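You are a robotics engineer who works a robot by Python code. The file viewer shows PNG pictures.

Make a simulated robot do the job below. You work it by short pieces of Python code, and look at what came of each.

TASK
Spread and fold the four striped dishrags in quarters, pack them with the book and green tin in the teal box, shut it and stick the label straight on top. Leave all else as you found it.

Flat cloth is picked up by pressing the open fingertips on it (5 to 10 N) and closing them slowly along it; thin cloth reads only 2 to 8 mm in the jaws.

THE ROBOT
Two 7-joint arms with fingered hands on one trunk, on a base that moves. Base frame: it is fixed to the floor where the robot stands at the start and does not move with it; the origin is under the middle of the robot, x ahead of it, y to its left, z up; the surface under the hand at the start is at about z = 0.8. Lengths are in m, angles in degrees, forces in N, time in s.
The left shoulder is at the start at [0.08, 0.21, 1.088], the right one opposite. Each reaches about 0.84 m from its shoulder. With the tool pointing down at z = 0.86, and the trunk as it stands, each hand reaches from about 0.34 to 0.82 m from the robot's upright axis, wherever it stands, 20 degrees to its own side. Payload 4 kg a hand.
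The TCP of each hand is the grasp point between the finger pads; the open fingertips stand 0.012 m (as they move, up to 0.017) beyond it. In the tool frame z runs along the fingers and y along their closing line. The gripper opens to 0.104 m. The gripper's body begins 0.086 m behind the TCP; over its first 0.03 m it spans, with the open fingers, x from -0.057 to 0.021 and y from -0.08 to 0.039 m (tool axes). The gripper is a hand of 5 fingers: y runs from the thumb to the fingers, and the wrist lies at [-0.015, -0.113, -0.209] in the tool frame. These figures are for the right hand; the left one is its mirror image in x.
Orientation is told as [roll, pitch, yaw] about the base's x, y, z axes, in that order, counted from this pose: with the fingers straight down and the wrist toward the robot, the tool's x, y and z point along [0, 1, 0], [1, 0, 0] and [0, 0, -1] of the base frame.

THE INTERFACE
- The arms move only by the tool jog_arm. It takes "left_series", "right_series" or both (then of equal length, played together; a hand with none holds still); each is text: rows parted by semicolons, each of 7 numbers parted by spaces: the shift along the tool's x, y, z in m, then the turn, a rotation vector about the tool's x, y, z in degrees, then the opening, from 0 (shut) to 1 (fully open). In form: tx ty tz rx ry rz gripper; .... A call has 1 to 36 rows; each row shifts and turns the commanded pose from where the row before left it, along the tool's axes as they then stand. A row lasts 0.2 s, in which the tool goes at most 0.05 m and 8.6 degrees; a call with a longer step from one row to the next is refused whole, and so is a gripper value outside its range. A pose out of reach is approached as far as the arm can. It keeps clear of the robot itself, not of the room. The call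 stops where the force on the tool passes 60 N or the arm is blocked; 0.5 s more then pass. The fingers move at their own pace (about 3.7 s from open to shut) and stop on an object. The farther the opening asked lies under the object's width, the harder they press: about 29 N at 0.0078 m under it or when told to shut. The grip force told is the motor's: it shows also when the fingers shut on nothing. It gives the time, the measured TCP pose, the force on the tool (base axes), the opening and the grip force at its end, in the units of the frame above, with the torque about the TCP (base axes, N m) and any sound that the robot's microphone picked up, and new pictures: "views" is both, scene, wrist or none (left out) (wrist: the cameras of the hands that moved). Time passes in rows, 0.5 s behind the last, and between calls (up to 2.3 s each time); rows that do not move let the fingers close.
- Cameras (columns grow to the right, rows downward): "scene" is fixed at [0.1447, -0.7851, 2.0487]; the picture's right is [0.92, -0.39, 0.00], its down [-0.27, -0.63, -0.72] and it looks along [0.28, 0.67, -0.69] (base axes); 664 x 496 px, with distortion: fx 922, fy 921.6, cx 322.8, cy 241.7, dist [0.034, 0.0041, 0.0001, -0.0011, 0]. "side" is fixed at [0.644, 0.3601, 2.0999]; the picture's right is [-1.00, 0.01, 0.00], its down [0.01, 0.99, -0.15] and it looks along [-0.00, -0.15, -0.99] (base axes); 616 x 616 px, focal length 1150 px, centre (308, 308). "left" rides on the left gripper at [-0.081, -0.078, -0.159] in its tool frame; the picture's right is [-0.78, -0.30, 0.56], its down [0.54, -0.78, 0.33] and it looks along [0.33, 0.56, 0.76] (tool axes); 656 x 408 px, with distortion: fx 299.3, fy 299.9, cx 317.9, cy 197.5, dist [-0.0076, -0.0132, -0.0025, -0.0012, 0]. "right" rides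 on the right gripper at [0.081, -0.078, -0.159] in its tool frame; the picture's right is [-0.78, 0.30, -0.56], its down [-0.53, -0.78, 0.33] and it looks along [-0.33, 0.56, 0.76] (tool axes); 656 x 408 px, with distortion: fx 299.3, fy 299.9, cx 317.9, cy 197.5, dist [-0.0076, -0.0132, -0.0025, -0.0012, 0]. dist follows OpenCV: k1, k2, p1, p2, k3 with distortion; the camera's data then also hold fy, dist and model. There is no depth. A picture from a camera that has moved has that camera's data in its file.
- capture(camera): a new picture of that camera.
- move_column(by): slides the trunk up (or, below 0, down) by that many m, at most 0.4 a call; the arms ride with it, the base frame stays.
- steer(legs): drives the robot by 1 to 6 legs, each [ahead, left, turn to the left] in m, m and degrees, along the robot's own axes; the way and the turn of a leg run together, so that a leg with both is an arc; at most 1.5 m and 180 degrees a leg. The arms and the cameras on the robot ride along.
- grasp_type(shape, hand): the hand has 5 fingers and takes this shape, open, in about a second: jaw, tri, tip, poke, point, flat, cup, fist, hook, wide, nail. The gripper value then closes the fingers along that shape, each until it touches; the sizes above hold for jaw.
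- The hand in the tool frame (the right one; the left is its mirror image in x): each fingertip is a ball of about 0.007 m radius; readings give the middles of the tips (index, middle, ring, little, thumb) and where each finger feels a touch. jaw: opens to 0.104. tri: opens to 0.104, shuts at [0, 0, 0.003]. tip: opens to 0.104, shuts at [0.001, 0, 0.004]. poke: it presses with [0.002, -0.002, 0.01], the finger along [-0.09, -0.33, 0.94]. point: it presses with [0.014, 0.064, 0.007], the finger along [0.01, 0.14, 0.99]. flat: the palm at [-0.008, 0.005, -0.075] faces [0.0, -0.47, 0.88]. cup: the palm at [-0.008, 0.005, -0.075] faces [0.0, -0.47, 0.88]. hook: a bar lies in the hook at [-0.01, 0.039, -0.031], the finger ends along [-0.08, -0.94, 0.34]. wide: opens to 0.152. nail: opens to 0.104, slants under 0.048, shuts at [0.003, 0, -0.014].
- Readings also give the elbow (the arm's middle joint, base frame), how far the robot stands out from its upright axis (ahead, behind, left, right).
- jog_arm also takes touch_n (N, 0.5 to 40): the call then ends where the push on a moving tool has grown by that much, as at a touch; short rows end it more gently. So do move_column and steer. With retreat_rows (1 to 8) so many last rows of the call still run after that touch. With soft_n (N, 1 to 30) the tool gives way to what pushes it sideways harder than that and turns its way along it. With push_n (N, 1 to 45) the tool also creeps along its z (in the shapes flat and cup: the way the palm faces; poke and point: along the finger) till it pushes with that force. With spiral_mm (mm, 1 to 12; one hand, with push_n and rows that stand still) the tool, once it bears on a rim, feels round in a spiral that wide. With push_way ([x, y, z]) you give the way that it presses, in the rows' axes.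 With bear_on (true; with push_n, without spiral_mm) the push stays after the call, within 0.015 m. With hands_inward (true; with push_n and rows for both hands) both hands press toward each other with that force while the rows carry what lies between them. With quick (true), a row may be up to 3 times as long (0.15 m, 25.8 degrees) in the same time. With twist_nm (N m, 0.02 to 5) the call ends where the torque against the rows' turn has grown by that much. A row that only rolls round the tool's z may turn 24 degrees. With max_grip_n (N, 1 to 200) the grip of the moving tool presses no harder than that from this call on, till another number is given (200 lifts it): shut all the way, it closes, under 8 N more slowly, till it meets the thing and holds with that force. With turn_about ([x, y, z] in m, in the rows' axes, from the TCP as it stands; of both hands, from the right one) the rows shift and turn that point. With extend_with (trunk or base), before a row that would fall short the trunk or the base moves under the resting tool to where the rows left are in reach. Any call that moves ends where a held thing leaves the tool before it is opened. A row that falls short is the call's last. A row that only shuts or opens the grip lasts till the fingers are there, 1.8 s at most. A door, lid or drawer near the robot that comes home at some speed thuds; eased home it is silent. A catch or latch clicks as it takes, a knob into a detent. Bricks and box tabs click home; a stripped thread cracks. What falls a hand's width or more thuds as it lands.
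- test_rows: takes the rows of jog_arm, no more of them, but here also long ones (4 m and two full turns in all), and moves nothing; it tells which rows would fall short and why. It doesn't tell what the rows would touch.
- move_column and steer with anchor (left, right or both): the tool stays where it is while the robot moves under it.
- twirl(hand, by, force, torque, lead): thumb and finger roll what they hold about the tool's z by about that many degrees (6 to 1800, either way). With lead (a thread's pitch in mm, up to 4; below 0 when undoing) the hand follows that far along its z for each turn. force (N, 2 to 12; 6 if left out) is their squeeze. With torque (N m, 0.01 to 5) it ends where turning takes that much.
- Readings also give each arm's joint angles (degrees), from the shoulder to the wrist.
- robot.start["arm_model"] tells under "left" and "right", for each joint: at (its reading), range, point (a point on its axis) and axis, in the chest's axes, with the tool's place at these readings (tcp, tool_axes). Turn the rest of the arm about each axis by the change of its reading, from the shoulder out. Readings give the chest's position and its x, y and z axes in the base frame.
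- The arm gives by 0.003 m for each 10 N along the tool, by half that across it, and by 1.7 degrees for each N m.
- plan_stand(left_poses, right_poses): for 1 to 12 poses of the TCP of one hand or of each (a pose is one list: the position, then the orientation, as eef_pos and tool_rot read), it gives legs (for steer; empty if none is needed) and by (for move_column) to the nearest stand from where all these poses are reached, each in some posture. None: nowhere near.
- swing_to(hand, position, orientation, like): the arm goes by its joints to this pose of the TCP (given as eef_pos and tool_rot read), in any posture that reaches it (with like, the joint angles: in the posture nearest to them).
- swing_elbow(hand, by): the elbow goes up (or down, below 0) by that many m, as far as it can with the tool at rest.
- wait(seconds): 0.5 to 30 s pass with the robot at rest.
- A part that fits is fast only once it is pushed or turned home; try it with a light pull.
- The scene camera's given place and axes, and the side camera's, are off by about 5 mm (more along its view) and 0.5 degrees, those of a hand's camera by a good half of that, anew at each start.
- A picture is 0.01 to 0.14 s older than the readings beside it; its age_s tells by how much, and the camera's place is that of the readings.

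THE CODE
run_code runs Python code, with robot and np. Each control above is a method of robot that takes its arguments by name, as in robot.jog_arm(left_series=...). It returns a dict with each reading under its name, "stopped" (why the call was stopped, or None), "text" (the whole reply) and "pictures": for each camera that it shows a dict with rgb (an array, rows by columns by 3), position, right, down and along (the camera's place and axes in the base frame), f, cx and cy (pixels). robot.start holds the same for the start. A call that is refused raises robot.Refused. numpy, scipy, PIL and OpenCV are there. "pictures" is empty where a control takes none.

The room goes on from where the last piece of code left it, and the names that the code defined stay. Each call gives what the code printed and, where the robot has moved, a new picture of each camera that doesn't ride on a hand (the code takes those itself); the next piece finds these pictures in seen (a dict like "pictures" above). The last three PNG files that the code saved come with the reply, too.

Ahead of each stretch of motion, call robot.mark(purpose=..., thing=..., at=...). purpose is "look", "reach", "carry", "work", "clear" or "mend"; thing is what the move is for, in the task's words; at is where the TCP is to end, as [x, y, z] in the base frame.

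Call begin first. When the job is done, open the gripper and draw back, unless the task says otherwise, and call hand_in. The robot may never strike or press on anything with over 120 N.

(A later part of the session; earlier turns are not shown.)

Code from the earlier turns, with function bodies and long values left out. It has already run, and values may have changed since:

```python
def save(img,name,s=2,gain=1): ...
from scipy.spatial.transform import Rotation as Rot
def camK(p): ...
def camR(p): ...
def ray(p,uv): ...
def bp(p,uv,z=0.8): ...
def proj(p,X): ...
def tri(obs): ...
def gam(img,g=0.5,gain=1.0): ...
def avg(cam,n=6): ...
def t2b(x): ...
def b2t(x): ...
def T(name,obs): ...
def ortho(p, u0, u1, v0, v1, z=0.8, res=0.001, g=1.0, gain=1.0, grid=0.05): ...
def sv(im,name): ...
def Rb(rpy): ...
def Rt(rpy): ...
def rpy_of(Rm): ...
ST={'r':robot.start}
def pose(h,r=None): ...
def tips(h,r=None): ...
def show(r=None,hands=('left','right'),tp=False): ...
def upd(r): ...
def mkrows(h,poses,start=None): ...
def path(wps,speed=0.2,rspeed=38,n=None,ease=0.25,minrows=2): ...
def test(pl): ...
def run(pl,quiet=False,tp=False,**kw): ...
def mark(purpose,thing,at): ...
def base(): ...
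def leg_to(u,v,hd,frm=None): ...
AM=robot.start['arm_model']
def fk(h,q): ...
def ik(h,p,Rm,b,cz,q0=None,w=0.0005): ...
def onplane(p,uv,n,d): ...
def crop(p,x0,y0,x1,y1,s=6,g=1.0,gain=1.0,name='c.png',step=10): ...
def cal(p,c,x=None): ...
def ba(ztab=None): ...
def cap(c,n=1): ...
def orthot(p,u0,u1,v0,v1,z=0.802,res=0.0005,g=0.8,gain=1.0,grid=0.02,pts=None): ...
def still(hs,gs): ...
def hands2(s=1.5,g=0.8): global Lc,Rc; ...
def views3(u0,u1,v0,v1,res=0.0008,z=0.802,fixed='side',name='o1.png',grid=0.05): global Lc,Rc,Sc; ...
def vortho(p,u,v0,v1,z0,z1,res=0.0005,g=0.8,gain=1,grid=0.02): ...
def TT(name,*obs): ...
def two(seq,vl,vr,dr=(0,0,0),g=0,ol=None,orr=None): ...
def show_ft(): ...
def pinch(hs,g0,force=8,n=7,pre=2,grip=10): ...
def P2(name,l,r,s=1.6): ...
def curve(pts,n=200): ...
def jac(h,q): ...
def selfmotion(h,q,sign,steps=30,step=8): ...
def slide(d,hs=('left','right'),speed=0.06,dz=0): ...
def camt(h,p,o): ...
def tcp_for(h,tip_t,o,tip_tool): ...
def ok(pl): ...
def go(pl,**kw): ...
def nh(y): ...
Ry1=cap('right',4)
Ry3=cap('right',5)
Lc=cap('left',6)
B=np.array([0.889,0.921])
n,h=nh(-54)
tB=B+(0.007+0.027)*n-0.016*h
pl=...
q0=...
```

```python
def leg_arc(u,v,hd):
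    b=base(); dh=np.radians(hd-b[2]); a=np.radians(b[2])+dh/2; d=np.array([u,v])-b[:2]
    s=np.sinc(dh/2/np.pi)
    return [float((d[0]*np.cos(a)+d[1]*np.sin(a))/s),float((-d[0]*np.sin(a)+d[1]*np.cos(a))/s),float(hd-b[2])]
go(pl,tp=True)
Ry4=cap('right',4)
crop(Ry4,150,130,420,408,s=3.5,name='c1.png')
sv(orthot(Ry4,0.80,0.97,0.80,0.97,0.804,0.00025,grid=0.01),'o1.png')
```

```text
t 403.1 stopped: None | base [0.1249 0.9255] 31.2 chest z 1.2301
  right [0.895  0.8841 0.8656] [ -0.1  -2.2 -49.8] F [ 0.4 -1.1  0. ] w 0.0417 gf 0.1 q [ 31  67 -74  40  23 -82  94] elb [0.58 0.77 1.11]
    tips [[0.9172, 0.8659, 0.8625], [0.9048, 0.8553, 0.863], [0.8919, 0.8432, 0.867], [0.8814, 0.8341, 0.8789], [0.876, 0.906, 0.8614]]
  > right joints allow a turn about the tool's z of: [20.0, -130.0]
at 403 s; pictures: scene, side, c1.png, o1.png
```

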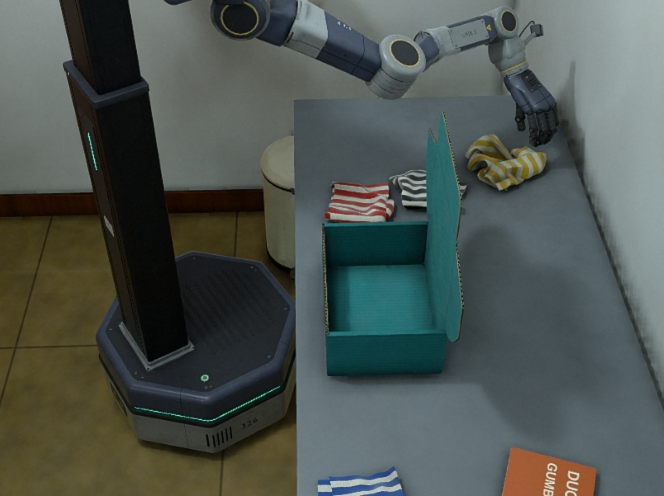

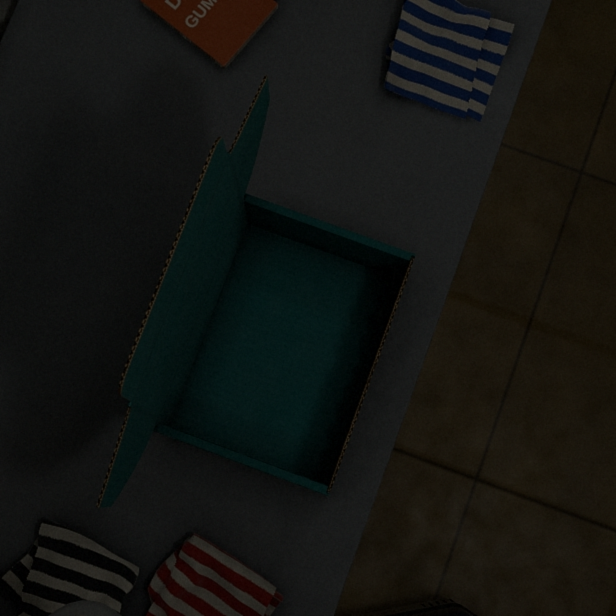

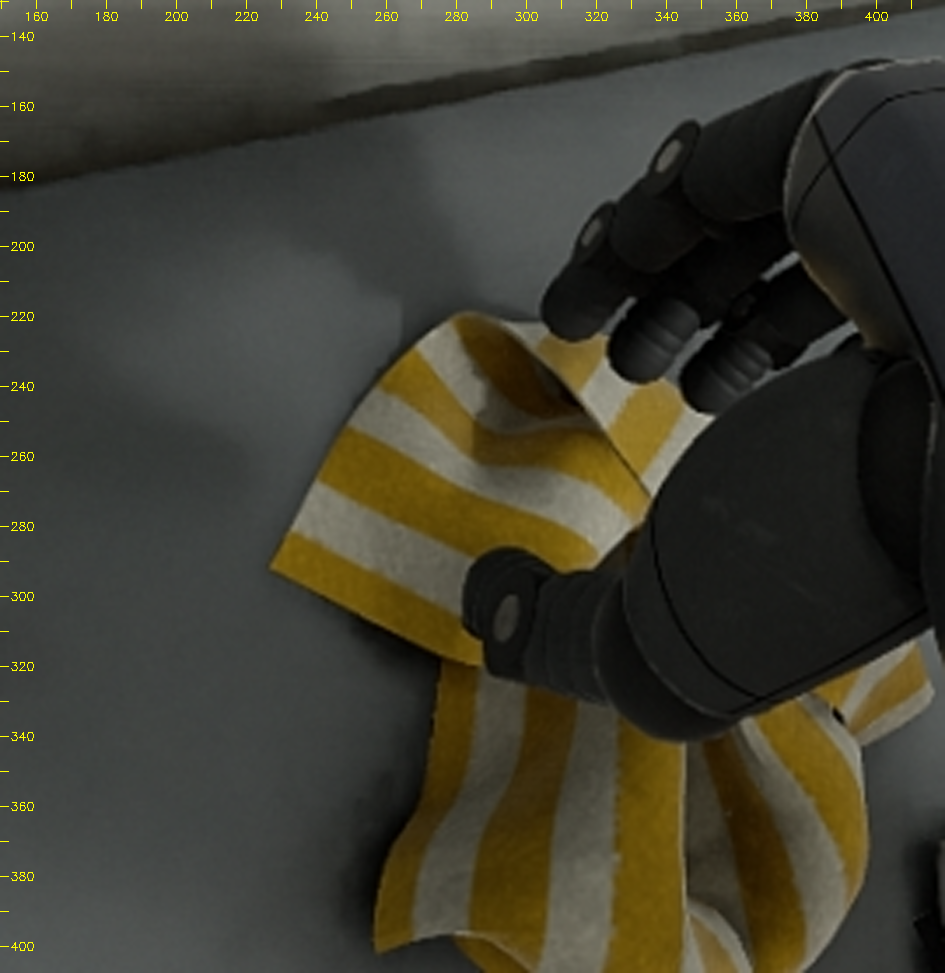

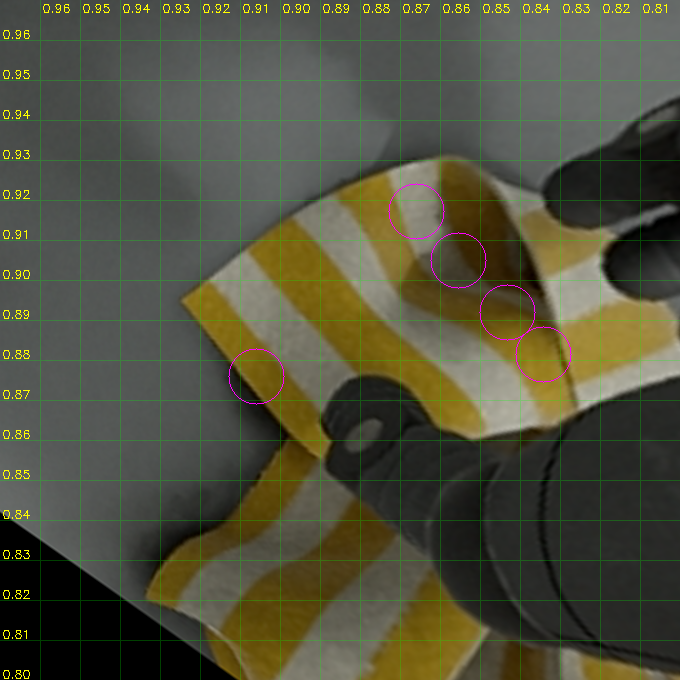

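```python
pl=path({'right':[((0.8985,0.8875,0.835),(0,-2,-55),0.37),((0.8985,0.8875,0.8135),(0,-2,-55),0.37)]},speed=0.05)
go(pl,tp=True)
Rc=cap('right',2); a=Rc
mark('work','yellow striped dishrag',(0.80,0.93,1.12))
pinch(('right',),0.37,force=7,n=7,grip=10)
Rc=cap('right',2)
crop(a,150,130,420,408,s=3,name='c1.png');crop(Rc,150,130,420,408,s=3,name='c2.png')
```

```text
t 405.0 stopped: None | base [0.1249 0.9255] 31.2 chest z 1.2302
  right [0.8989 0.8871 0.8135] [ -0.2  -1.9 -55.3] F [-0.5 -0.2  1. ] w 0.0389 gf 0.0 q [ 22  65 -71  21  23 -74  97] elb [0.58 0.81 1.1 ]
    tips [[0.9186, 0.8678, 0.8102], [0.9044, 0.8599, 0.8109], [0.8908, 0.8485, 0.8152], [0.8793, 0.8392, 0.8258], [0.8833, 0.9093, 0.8099]]
  > right joints allow a turn about the tool's z of: [0.0, -120.0]
t 408.5 stopped: None | base [0.1249 0.9255] 31.2 chest z 1.2302
  right [0.9004 0.8868 0.8108] [  0.   -2.2 -55.3] F [ 0.  -1.7  7.7] w 0.012 gf 10.7 q [ 20  65 -71  18  23 -73  97] elb [0.57 0.82 1.1 ]
    tips [[0.9113, 0.8814, 0.808], [0.8977, 0.8716, 0.8082], [0.8827, 0.8638, 0.8105], [0.8715, 0.8536, 0.8236], [0.8988, 0.8911, 0.8109]]
  > left_mean force: [-1.03, 0.7, 0.95]
  > right_mean force: [-0.11, -0.82, 5.9]
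  > right joints allow a turn about the tool's z of: [0.0, -120.0]
at 409 s; pictures: scene, side, c1.png, c2.png
```

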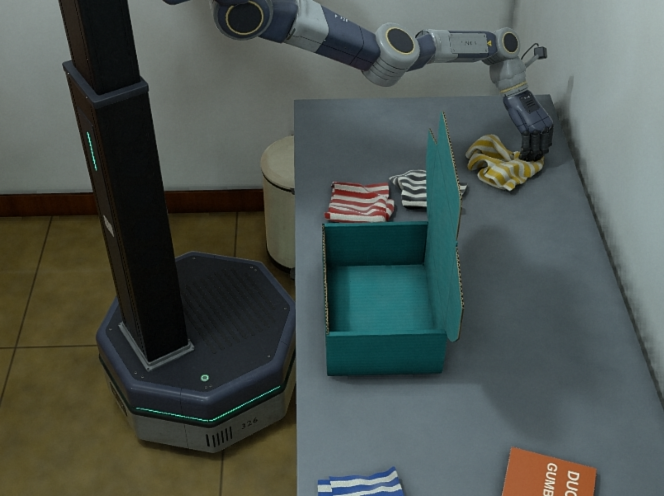

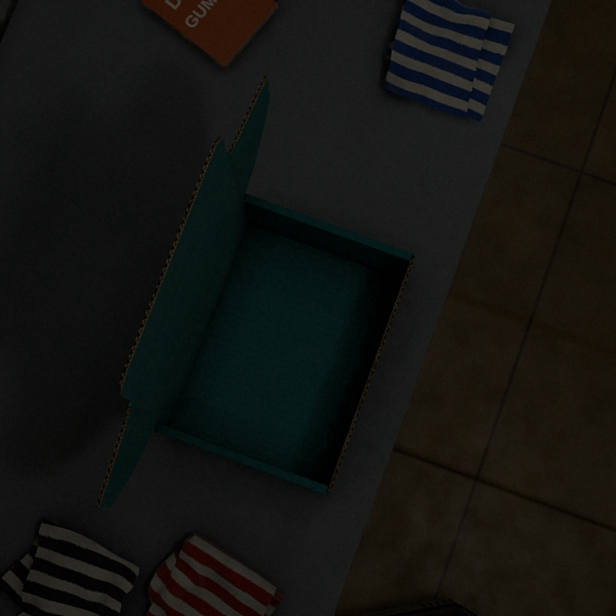

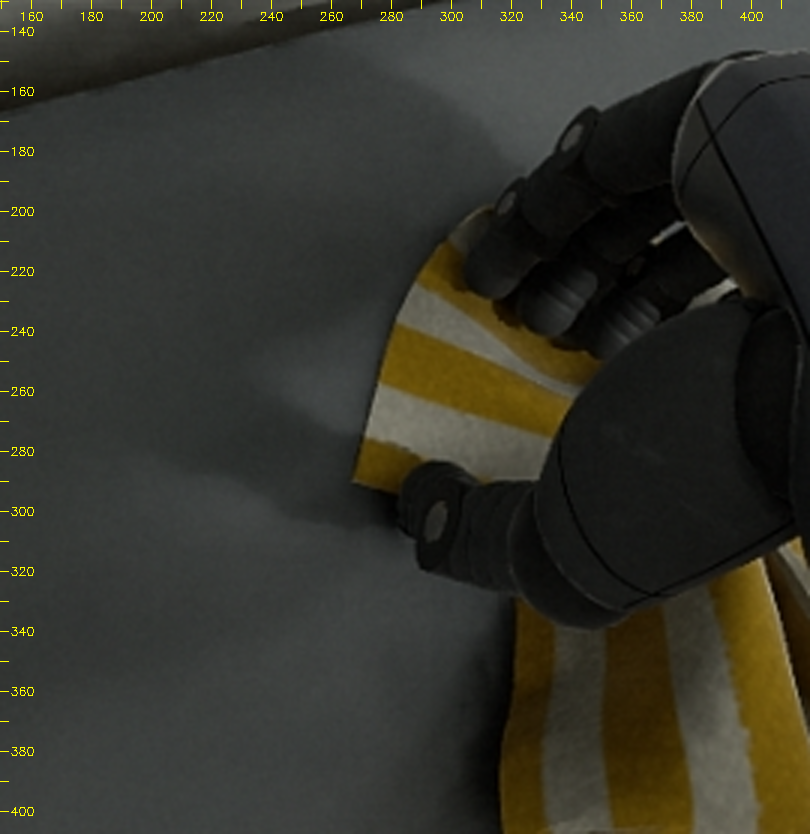

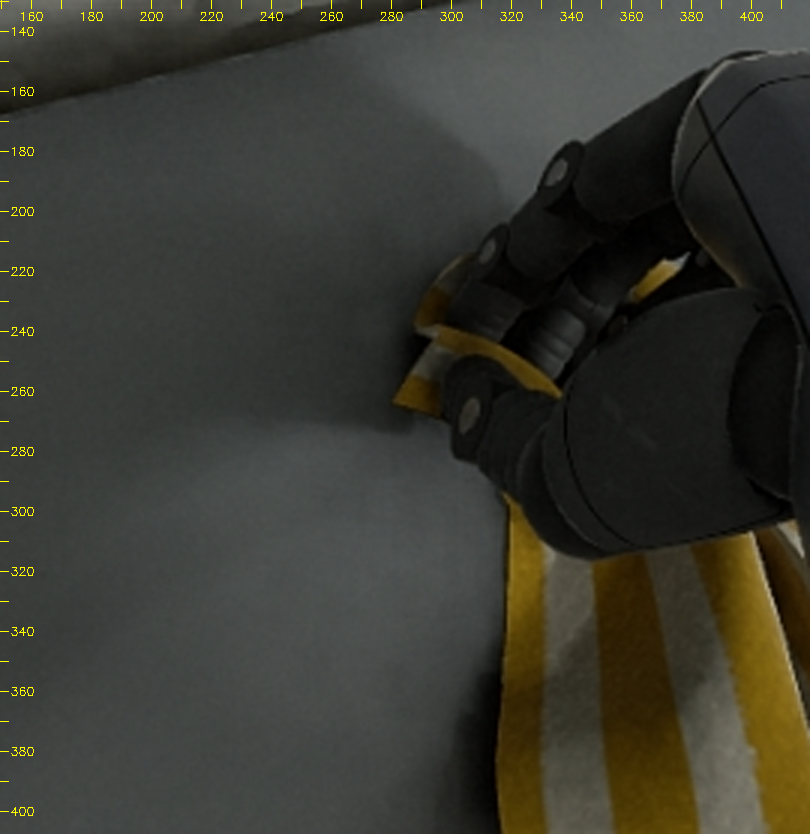

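```python
pl=path({'right':[((0.893,0.895,0.87),(0,-3,-50),0),((0.85,0.94,1.01),(0,-10,-20),0),((0.77,1.0,1.15),(0,-20,20),0)]},speed=0.13)
go(pl,tp=True)
Rc=cap('right',2); Sc=cap('scene',4); Lc=cap('left',2)
sv(np.vstack([Lc['rgb'],Rc['rgb']]),'hands.png')
crop(Sc,400,0,580,200,s=4.5,name='c2.png')
```

```text
t 413.0 stopped: None | base [0.1249 0.9255] 31.3 chest z 1.2304
  right [0.769  0.9983 1.1474] [  0.5 -20.   19.9] F [-1.  -2.2 -2. ] w 0.0101 gf 10.2 q [ 55  81 -66 105  41 -80  51] elb [0.57 0.65 1.18]
    tips [[0.7773, 1.0077, 1.1481], [0.7827, 0.9914, 1.1477], [0.7838, 0.9738, 1.1493], [0.7881, 0.9599, 1.1618], [0.7646, 0.9979, 1.1462]]
  > right joints allow a turn about the tool's z of: [100.0, -170.0]
  off goal right [-0.001  -0.0017 -0.0026]
Traceback (most recent call last):
  File "code136", line 4, in <module>
    sv(np.vstack([Lc['rgb'],Rc['rgb']]),'hands.png')
    ~~^^^^^^^^^^^^^^^^^^^^^^^^^^^^^^^^^^^^^^^^^^^^^^
  File "code3", line 40, in sv
    def sv(im,name): Image.fromarray(im).save(name)
                     ~~~~~~~~~~~~~~~^^^^
TypeError: Cannot handle this data type: (1, 1, 3), <f8
at 415 s; pictures: scene, side
```

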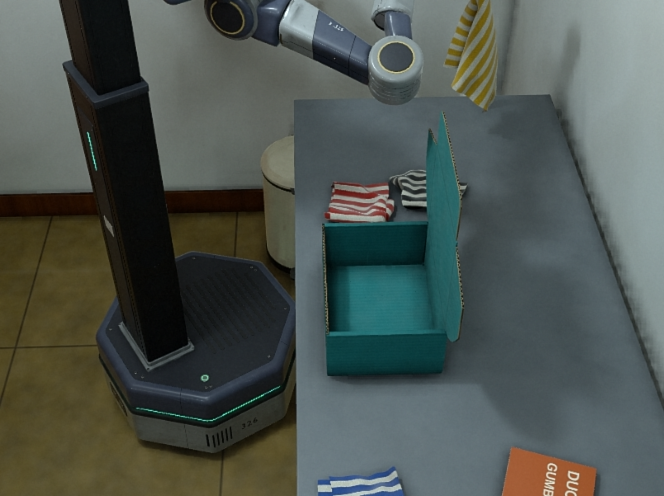

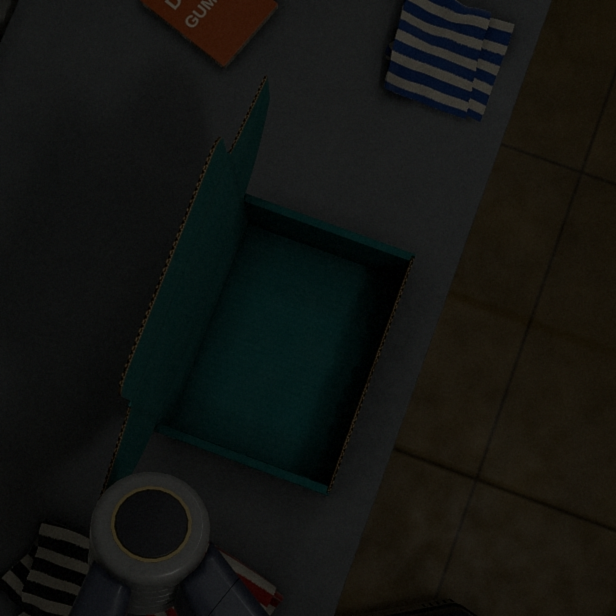

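```python
hands2(1.0)
crop(Sc,420,0,530,125,s=7,name='c2.png')
```

```text
at 416 s; pictures: hands.png, c2.png
```

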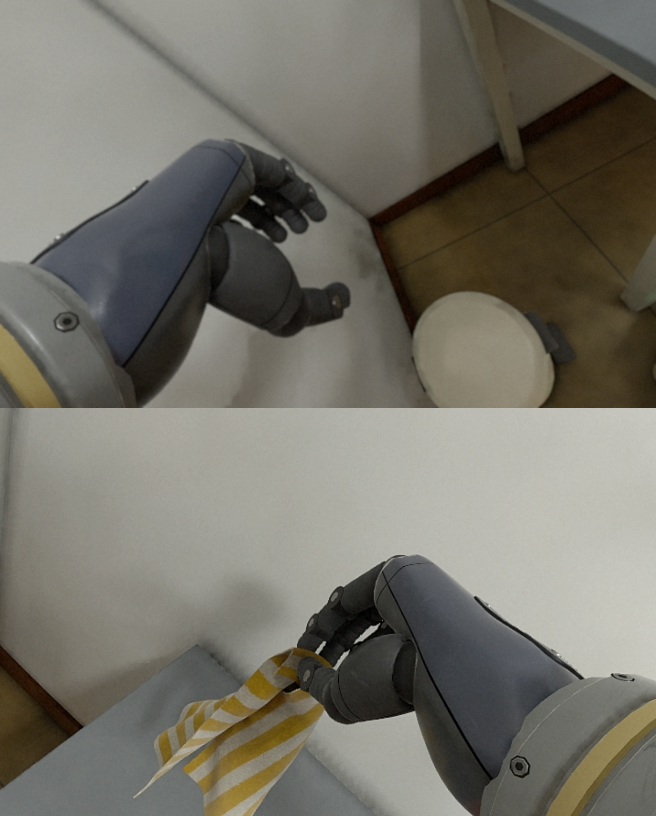

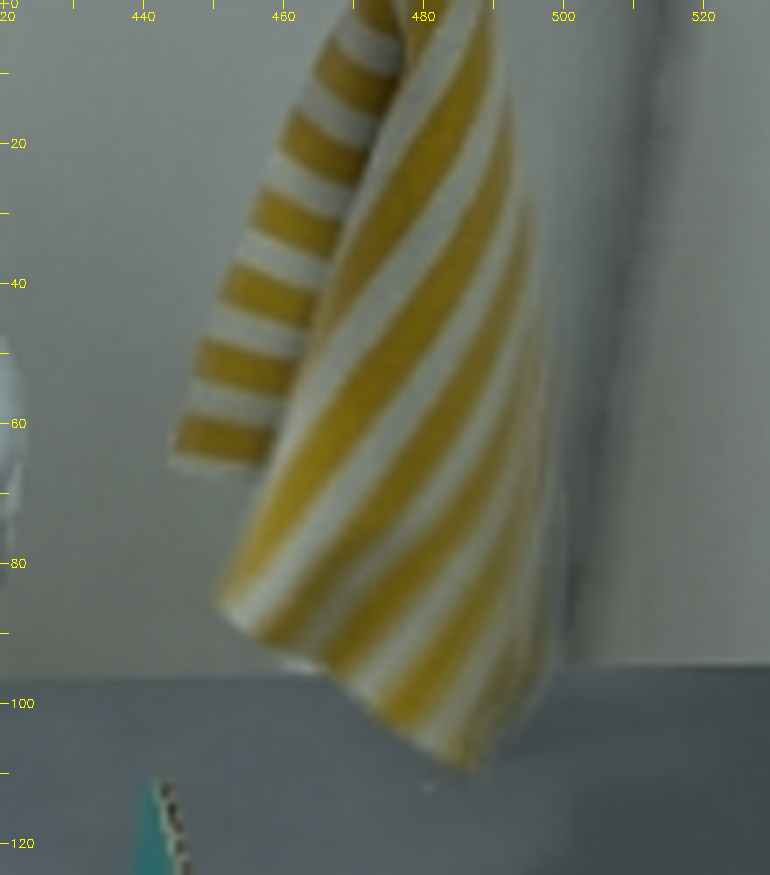

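```python
Rc=cap('right',4); Sc=cap('scene',4)
crop(Rc,110,220,350,408,s=4.5,name='c1.png')
TT('A',(Rc,(133.5,389.5)),(Sc,(443.5,65.7)))
p,Rm=pose('right')
for uv in [(185,357),(155,335),(163,357),(185,298),(205,390)]:
    print(uv,[np.round(b2t(bp(Rc,uv,z)),3).tolist() for z in (0.95,0.9,0.85)])
for uv in [(451,86),(487,110),(498,95),(481,112)]:
    print(uv,[np.round(b2t(bp(Sc,uv,z)),3).tolist() for z in (0.95,0.9,0.85)])
```

```text
A [0.714  1.0149 0.9453] [[2.7, -2.9], [-1.2, 0.3]]
(185, 357) [[0.756, 1.0, 0.95], [0.777, 0.995, 0.9], [0.799, 0.991, 0.85]]
(155, 335) [[0.752, 1.036, 0.95], [0.773, 1.036, 0.9], [0.793, 1.037, 0.85]]
(163, 357) [[0.743, 1.016, 0.95], [0.762, 1.013, 0.9], [0.782, 1.011, 0.85]]
(185, 298) [[0.798, 1.042, 0.95], [0.826, 1.043, 0.9], [0.854, 1.045, 0.85]]
(205, 390) [[0.747, 0.965, 0.95], [0.767, 0.955, 0.9], [0.787, 0.945, 0.85]]
(451, 86) [[0.722, 0.933, 0.95], [0.736, 1.006, 0.9], [0.75, 1.079, 0.85]]
(487, 110) [[0.783, 0.845, 0.95], [0.8, 0.914, 0.9], [0.817, 0.983, 0.85]]
(498, 95) [[0.814, 0.896, 0.95], [0.832, 0.968, 0.9], [0.85, 1.039, 0.85]]
(481, 112) [[0.77, 0.839, 0.95], [0.786, 0.908, 0.9], [0.802, 0.977, 0.85]]
at 416 s; pictures: c1.png
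```

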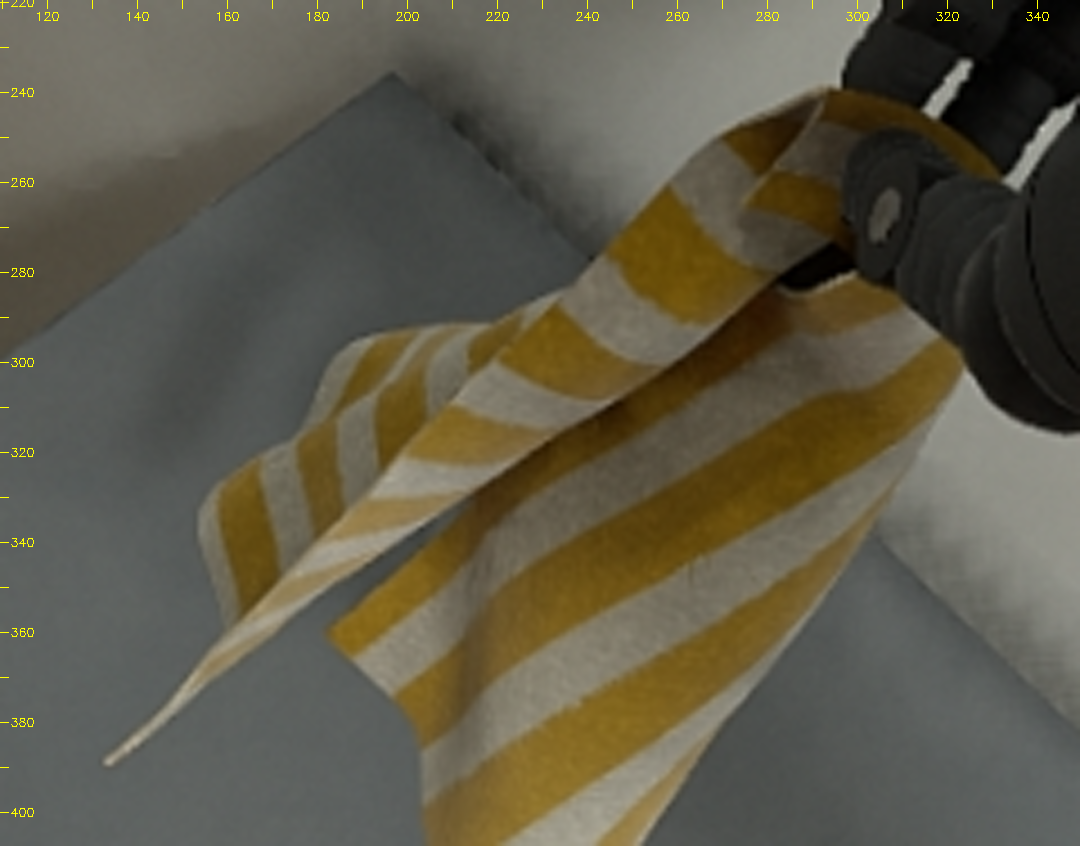

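```python
pl=path({'right':[((0.62,0.95,1.16),(0,-22,0),0)]},speed=0.14)
q0=None
for p,Rm,g in pl['right'][::2]:
    q0,e,a,pts=ik('right',p,Rm,base(),1.23,q0); print(np.round(pts[3],2),round(e,3))
print(ik('right',(0.62,0.95,1.16),Rt((0,-22,0)),(-0.02,0.94,0),1.23)[:3])
mark('carry','yellow striped dishrag',(0.62,0.95,1.16))
go(pl)
r=upd(robot.steer(legs=[leg_arc(-0.02,0.94,0)],anchor='right')); show()
hands2(1.0)
```

```text
[0.57 0.65 1.19] 0.0
[0.57 0.64 1.23] 0.0
[0.56 0.64 1.28] 0.0
[0.56 0.66 1.32] 0.0
(array([  7.9928,  85.1347, -66.9256,  79.5629,  27.1519, -84.4084,  60.4616]), np.float64(4.14123636004684e-06), np.float64(0.002157300307063628))
t 421.2 stopped: None | base [0.1249 0.9255] 31.2 chest z 1.2301
  right [0.6197 0.9501 1.16  ] [ -0.1 -22.    0.3] F [ 0.6 -0.3 -1.7] w 0.0101 gf 10.0 q [ -44   52   28  132  -62 -102  -12] elb [0.35 1.01 1.03]
  > right joints allow a turn about the tool's z of: [140.0, -80.0]
t 426.4 stopped: None | base [-0.0122  0.9408] -0.6 chest z 1.231
  left [0.4752 1.1857 0.939 ] [  0.1  -7.8 -30.2] F [-2.8  1.8  1.3] w 0.0417 gf 0.1 q [  71   96 -117  106   78  -18   13] elb [0.15 1.44 1.27]
  right [0.6212 0.942  1.159 ] [ -0.1 -21.9  -0.5] F [-0.6 -0.  -0.4] w 0.0101 gf 9.7 q [-46  64  26  81 -40 -78   4] elb [0.24 0.92 1.08]
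at 427 s; pictures: scene, side, hands.png
```

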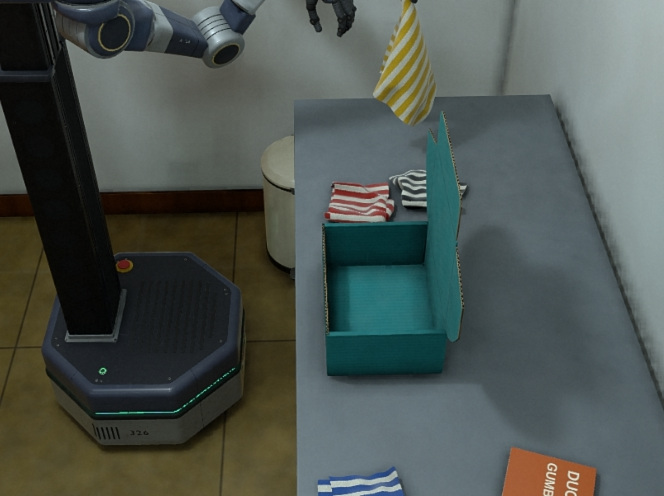

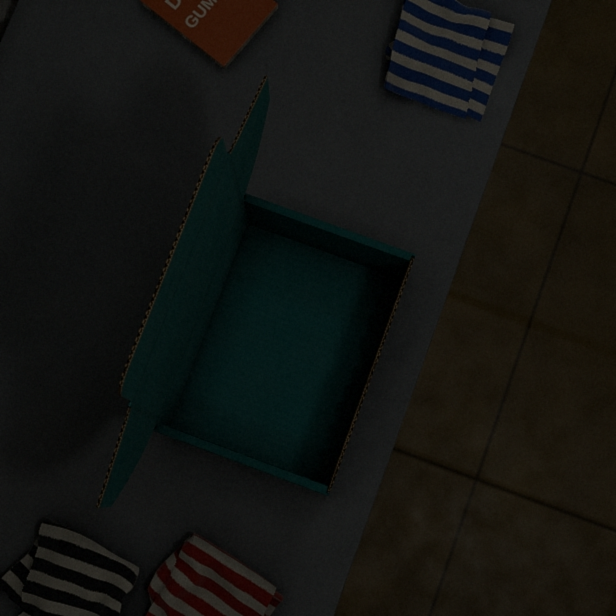

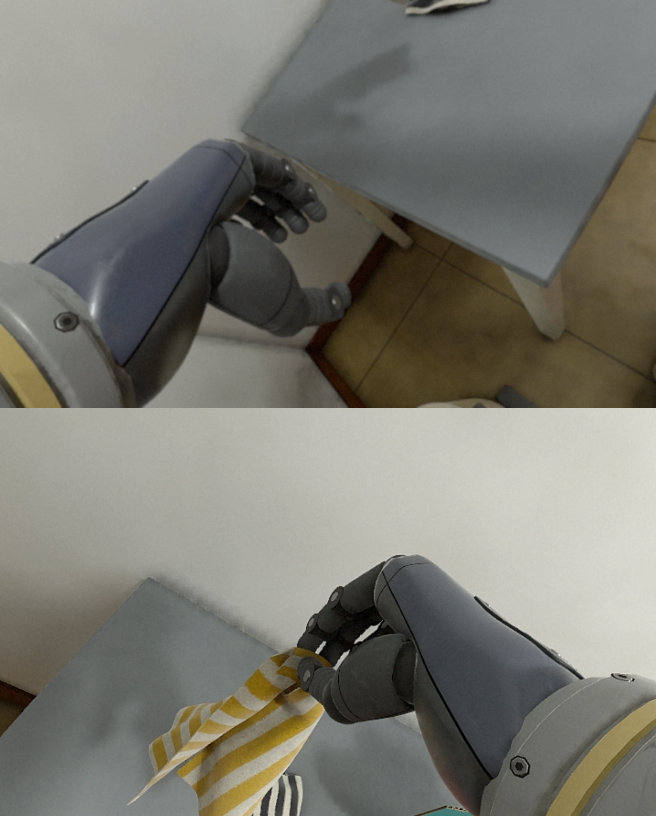

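```python
def Rhs(psi,tau):
    a,t=np.radians(psi),np.radians(tau)
    z=np.array([np.cos(a)*np.cos(t),np.sin(a)*np.cos(t),-np.sin(t)]); y=np.array([-np.sin(a),np.cos(a),0]); return np.c_[np.cross(y,z),y,z]
print(np.round(Rt((0,0,0)),2)); print(np.round(rpy_of(Rhs(-42,18)),1))
Rc=cap('right',3); Sc=cap('scene',3)
crop(Rc,110,220,350,408,s=3.5,name='c1.png'); crop(Sc,350,0,460,135,s=6,name='c2.png')
pR=np.array([0.60,0.90,1.16]); oR=(0,-22,-35)
n,h=nh(-35); A=np.r_[pR[:2]-0.048*n+0.033*h,pR[2]-0.202]; print(A)
RL=Rhs(-40,18); pre=A-0.05*RL[:,2]+np.array([0,0,0.018])
pl=path({'right':[((0.61,0.92,1.16),(0,-22,-17),0),(pR,oR,0)],'left':[((0.49,1.13,0.97),(Rot.from_matrix(pose('left')[1])*Rot.from_rotvec(0.5*Rot.from_matrix(pose('left')[1].T@RL).as_rotvec())).as_matrix(),0.41),(pre,RL,0.41)]},speed=0.15)
print(len(pl['left']),ok(pl))
for s in (1,-1): 
    print(s,[(q.tolist(),e.tolist()) for q,e in selfmotion('right',ST['r']['right_joint angles'],s,steps=24)[::4]])
```

```text
[[ 0.  1.  0.]
 [ 1.  0.  0.]
 [ 0.  0. -1.]]
[-72.   0.  48.]
[0.5796 0.9546 0.958 ]
18 True
1 [([-49, 65, 31, 81, -44, -76, 2], [0.24, 0.93, 1.09]), ([-60, 75, 52, 81, -57, -65, -8], [0.2, 0.98, 1.14]), ([-67, 88, 71, 81, -71, -51, -16], [0.17, 1.01, 1.21]), ([-70, 103, 89, 81, -86, -36, -20], [0.15, 1.01, 1.3]), ([-68, 117, 105, 81, -104, -22, -18], [0.15, 0.98, 1.37]), ([-64, 125, 118, 81, -127, -14, -5], [0.16, 0.95, 1.41])]
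-1 [([-42, 62, 21, 81, -37, -80, 7], [0.26, 0.91, 1.08]), ([-28, 60, -1, 81, -24, -86, 18], [0.29, 0.84, 1.07]), ([-14, 63, -22, 81, -9, -90, 30], [0.32, 0.78, 1.08]), ([-2, 70, -43, 81, 6, -90, 43], [0.34, 0.72, 1.11]), ([7, 81, -61, 81, 22, -87, 57], [0.36, 0.67, 1.18]), ([12, 95, -79, 81, 38, -79, 70], [0.35, 0.64, 1.25])]
at 429 s; pictures: scene, side, c1.png, c2.png
```

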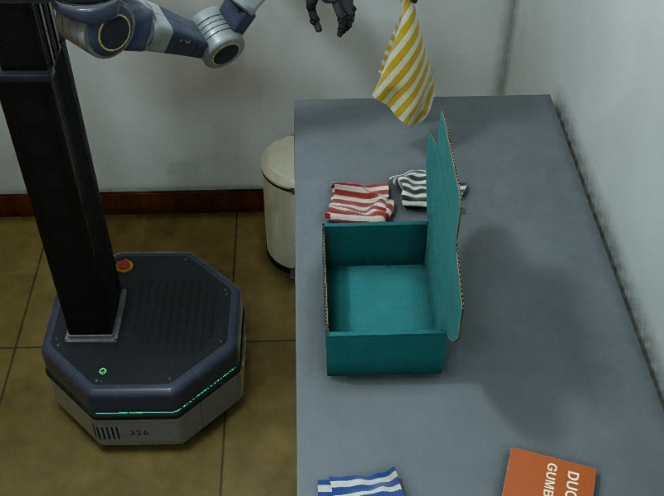

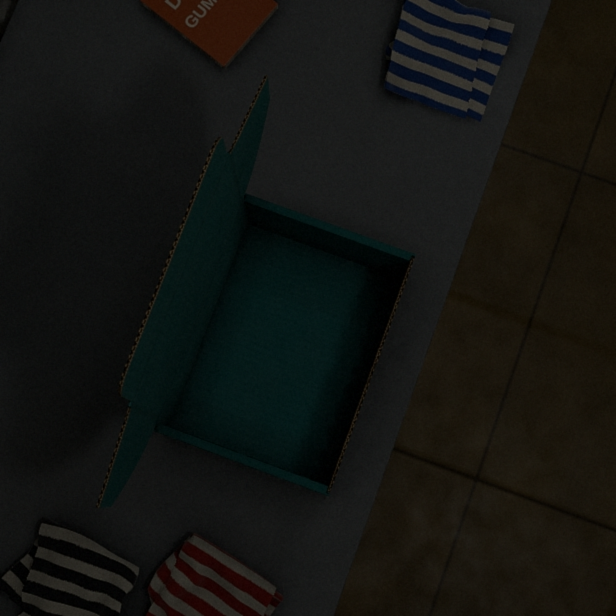

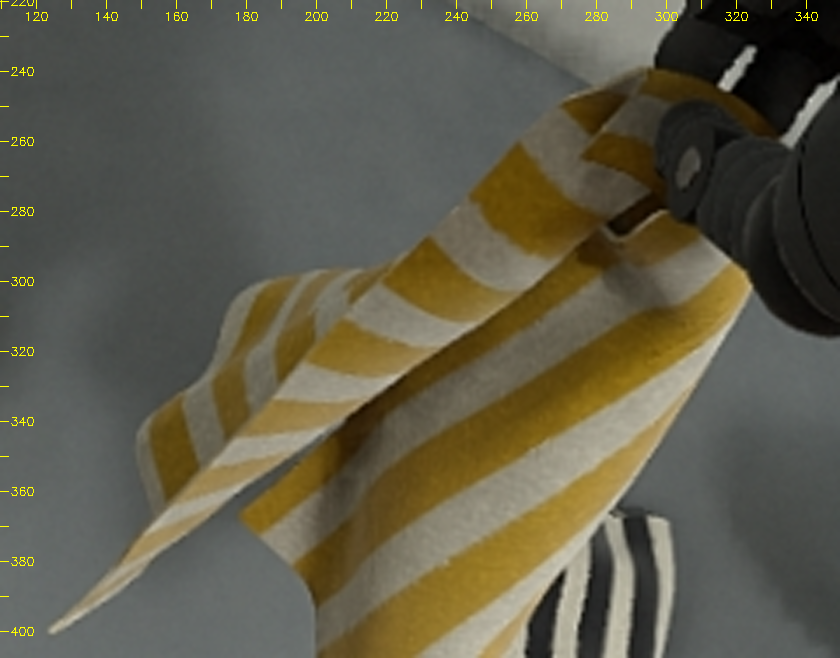

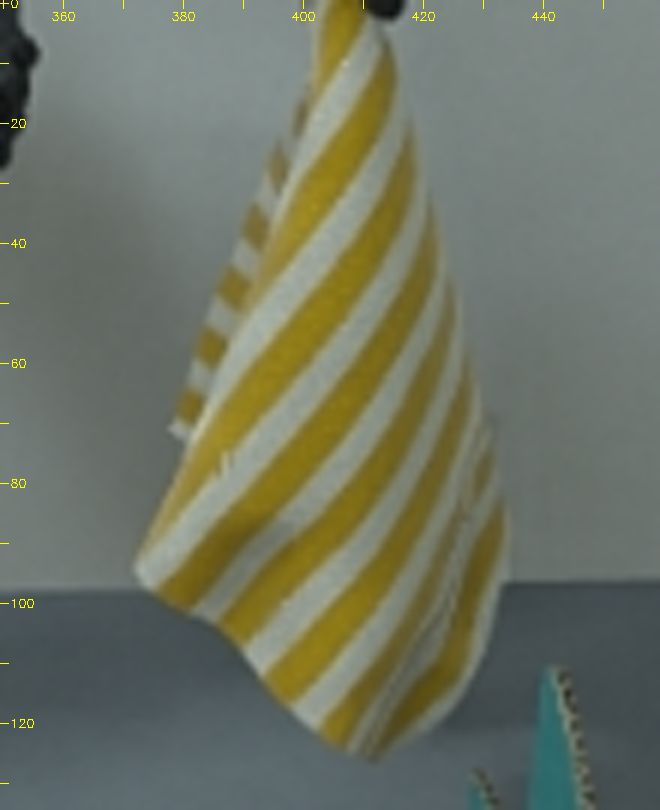

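```python
TT('A',(Rc,(124,400.5)),(Sc,(377.5,71.3)))
TT('C',(Rc,(178,367)),(Sc,(371.5,94.5)))
for uv in [(178,367),(197,387),(200,405)]:
    print(uv,[np.round(b2t(bp(Rc,uv,z)),3).tolist() for z in (0.96,0.93,0.9)])
for uv in [(371.5,94.5)]:
    print(uv,[np.round(b2t(bp(Sc,uv,z)),3).tolist() for z in (0.96,0.93,0.9)])
```

```text
A [0.5704 0.9795 0.9585] [[0.8, -1.7], [-0.6, 0.2]]
C [0.5839 0.9417 0.9386] [[-11.6, 33.8], [12.8, -5.0]]
(178, 367) [[0.606, 0.949, 0.96], [0.617, 0.941, 0.93], [0.629, 0.934, 0.9]]
(197, 387) [[0.596, 0.925, 0.96], [0.606, 0.915, 0.93], [0.616, 0.906, 0.9]]
(200, 405) [[0.583, 0.917, 0.96], [0.592, 0.906, 0.93], [0.601, 0.896, 0.9]]
(371.5, 94.5) [[0.553, 0.894, 0.96], [0.557, 0.937, 0.93], [0.561, 0.98, 0.9]]
at 429 s; pictures: none, as the robot has not moved
```

```python
def seqtest(seqs):
    rows={}
    for h,s in seqs.items():
        rows[h+'_series']=mkrows(h,[(np.array(p,float),Rt(o) if np.ndim(o)==1 else o,0.0) for p,o in s])
    print(robot.test_rows(**rows)['text'])
gA=A+0.018*RL[:,2]+np.array([0,0,0.018])
seqtest({'right':[(pR,oR),(pR,oR),((0.62,0.90,1.12),(0,-25,10)),((0.66,0.90,1.07),(0,-25,45)),((0.60,0.90,0.97),(0,-18,55)),((0.50,0.90,0.87),(0,-8,70)),((0.44,0.90,0.825),(0,-2,80))],
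 'left':[(pre,RL),(gA,RL),((0.62,1.03,1.03),(-35,-20,0)),((0.66,1.075,1.07),(0,-25,-12)),((0.60,1.075,0.97),(0,-28,-10)),((0.50,1.075,0.87),(0,-30,-8)),((0.44,1.075,0.825),(0,-30,-8))]})
```

```text
every row is in reach
left fingertips at the last pose, as now bent (base frame): [[0.82, 0.824, 0.836], [0.83, 0.838, 0.836], [0.836, 0.853, 0.84], [0.839, 0.868, 0.851], [0.78, 0.854, 0.808]]
right fingertips at the last pose, as now bent (base frame): [[0.738, 0.691, 0.823], [0.752, 0.682, 0.822], [0.765, 0.67, 0.825], [0.779, 0.665, 0.838], [0.734, 0.676, 0.825]]
at 429 s; pictures: scene, side
```

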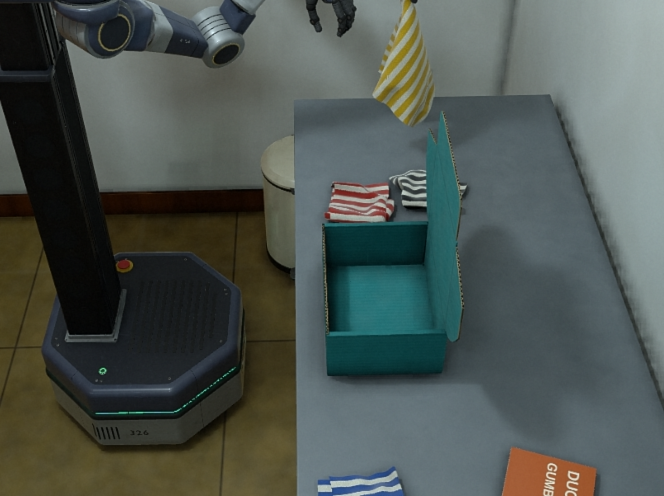

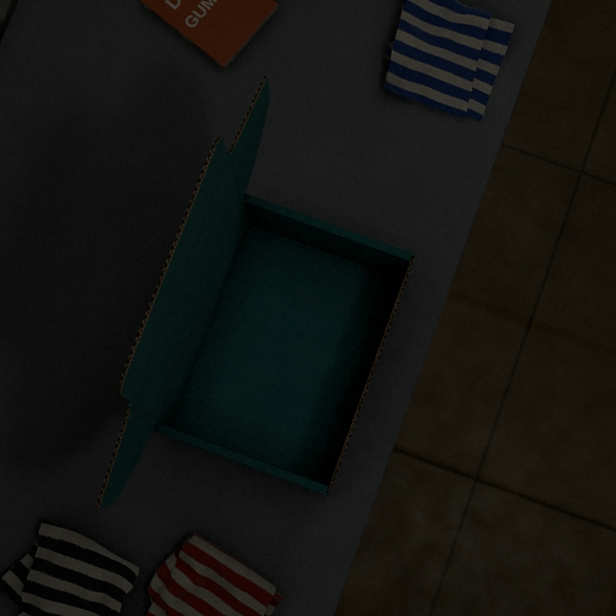

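```python
mark('reach','yellow striped dishrag',gA)
go(pl,tp=True)
hands2(1.0)
Sc=cap('scene',4); crop(Sc,330,0,470,150,s=5,name='c2.png')
```

```text
t 433.6 stopped: None | base [-0.0121  0.9408] -0.6 chest z 1.2308
  right [0.5994 0.9001 1.1603] [ -0.3 -21.9 -34.6] F [-0.3 -0.8 -2.6] w 0.0101 gf 9.8 q [-47  67  20  71 -70 -90  36] elb [0.24 0.93 1.1 ]
    tips [[0.6118, 0.8987, 1.1613], [0.6016, 0.8849, 1.1611], [0.5879, 0.8739, 1.1627], [0.5787, 0.8628, 1.1754], [0.5966, 0.9034, 1.1589]]
  left [0.5435 0.9859 0.9918] [-72.1  -0.2  49.9] F [-4.   0.8  2.1] w 0.0417 gf 0.0 q [  87   -8 -107  105  -36  -35  106] elb [0.04 1.11 0.93]
    tips [[0.5658, 1.0031, 0.9963], [0.5628, 1.0073, 0.9811], [0.5564, 1.0139, 0.9659], [0.5449, 1.0256, 0.9553], [0.5265, 0.9631, 0.9904]]
  > left joints allow a turn about the tool's z of: [30.0, -30.0]
  > right joints allow a turn about the tool's z of: [60.0, -170.0]
at 434 s; pictures: scene, side, hands.png, c2.png
```

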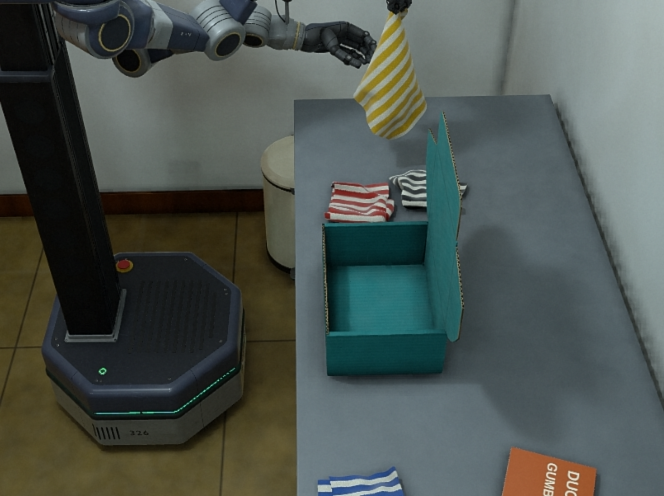

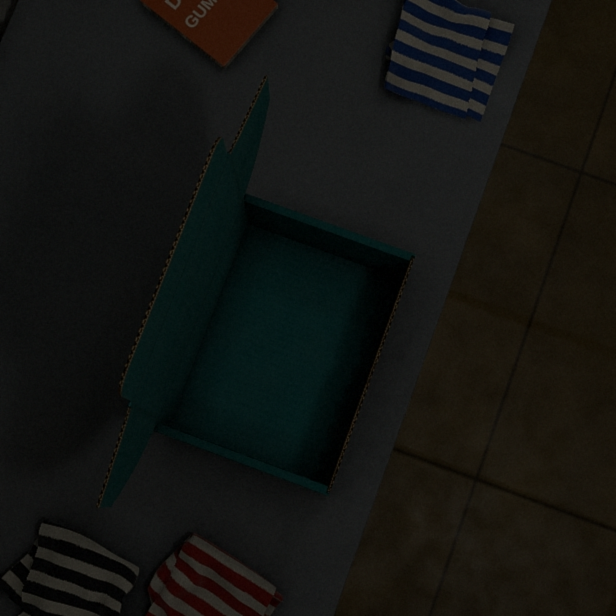

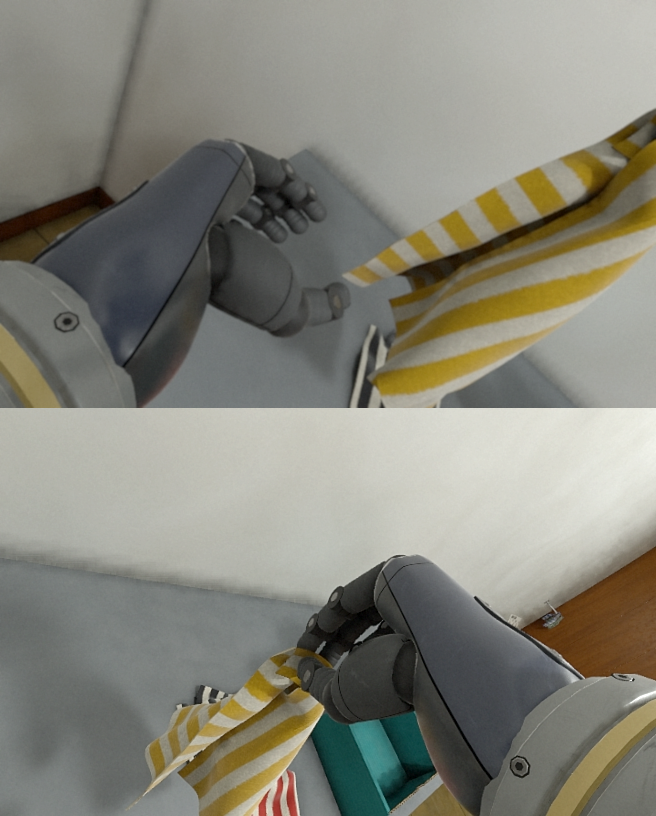

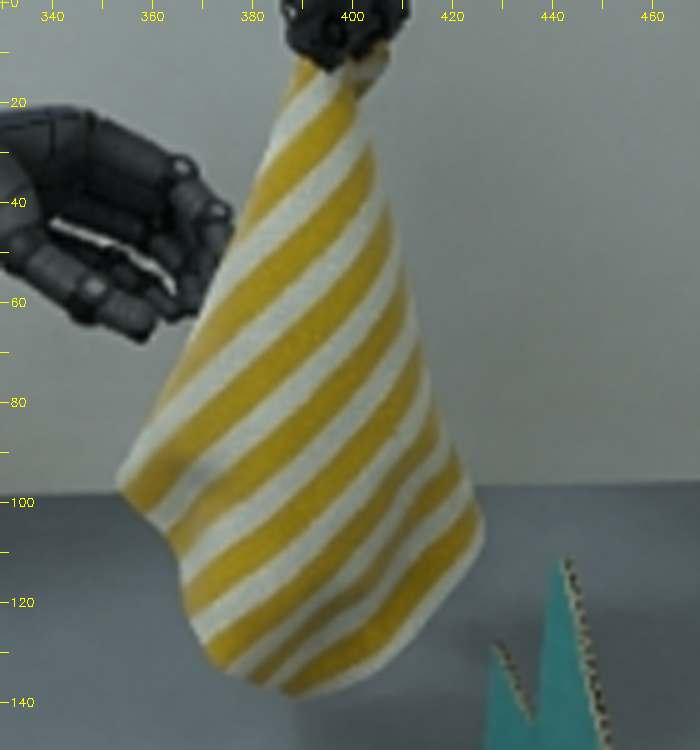

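```python
Lc=cap('left',3); Rc=cap('right',3)
crop(Lc,320,170,520,330,s=5,name='c1.png'); crop(Rc,110,280,260,408,s=6.5,name='c2.png')
```

```text
at 434 s; pictures: c1.png, c2.png
```

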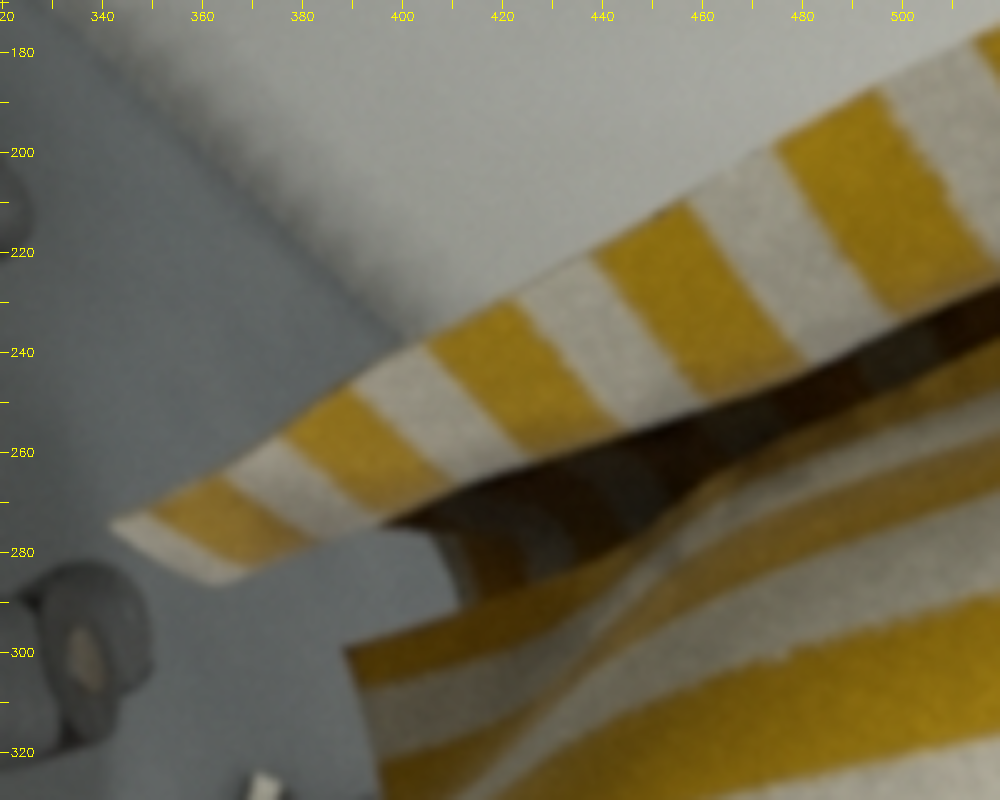

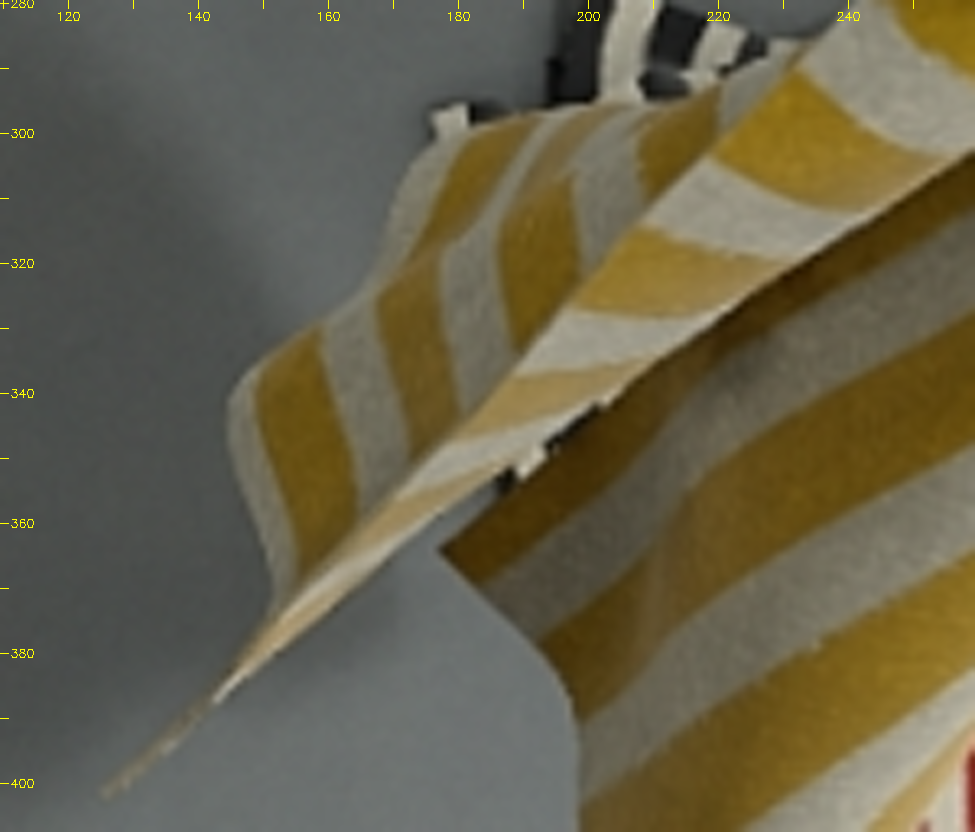

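```python
def T3(*obs):
    return np.array(b2t(tri(*obs)[0])) if isinstance(tri(*obs),tuple) else np.array(b2t(tri(*obs)))
TT('A',(Lc,(341.5,274.5)),(Rc,(125.5,402)))
TT('C',(Lc,(388.5,299.5)),(Rc,(177,364)))
for nm,l,r_ in [('e5',(439,220.5),(179,345.5)),('e4',(422,229.5),(171,355)),('e6',(457,209.5),(188,337.5)),('e7',(474.5,199.5),(197,327))]:
    TT(nm,(Lc,l),(Rc,r_))
for uv in [(364,287),(352,282)]:
    print(uv,[np.round(b2t(bp(Lc,uv,z)),3).tolist() for z in (0.958,0.952,0.946)])
```

```text
A [0.5754 0.9564 0.9583] [[-1.5, -1.0], [1.9, -0.6]]
C [0.593  0.9106 0.9585] [[-1.8, -1.2], [1.9, -0.4]]
e5 [0.5905 0.9407 1.0401] [[-2.7, -1.4], [2.8, -0.4]]
e4 [0.588  0.943  1.0279] [[-1.8, -1.0], [2.0, -0.4]]
e6 [0.5912 0.9394 1.0538] [[-3.0, -1.5], [3.0, -0.4]]
e7 [0.594  0.9371 1.0654] [[-3.3, -1.5], [3.2, -0.3]]
(364, 287) [[0.584, 0.933, 0.958], [0.591, 0.93, 0.952], [0.598, 0.928, 0.946]]
(352, 282) [[0.578, 0.944, 0.958], [0.585, 0.942, 0.952], [0.592, 0.94, 0.946]]
at 434 s; pictures: none, as the robot has not moved
```

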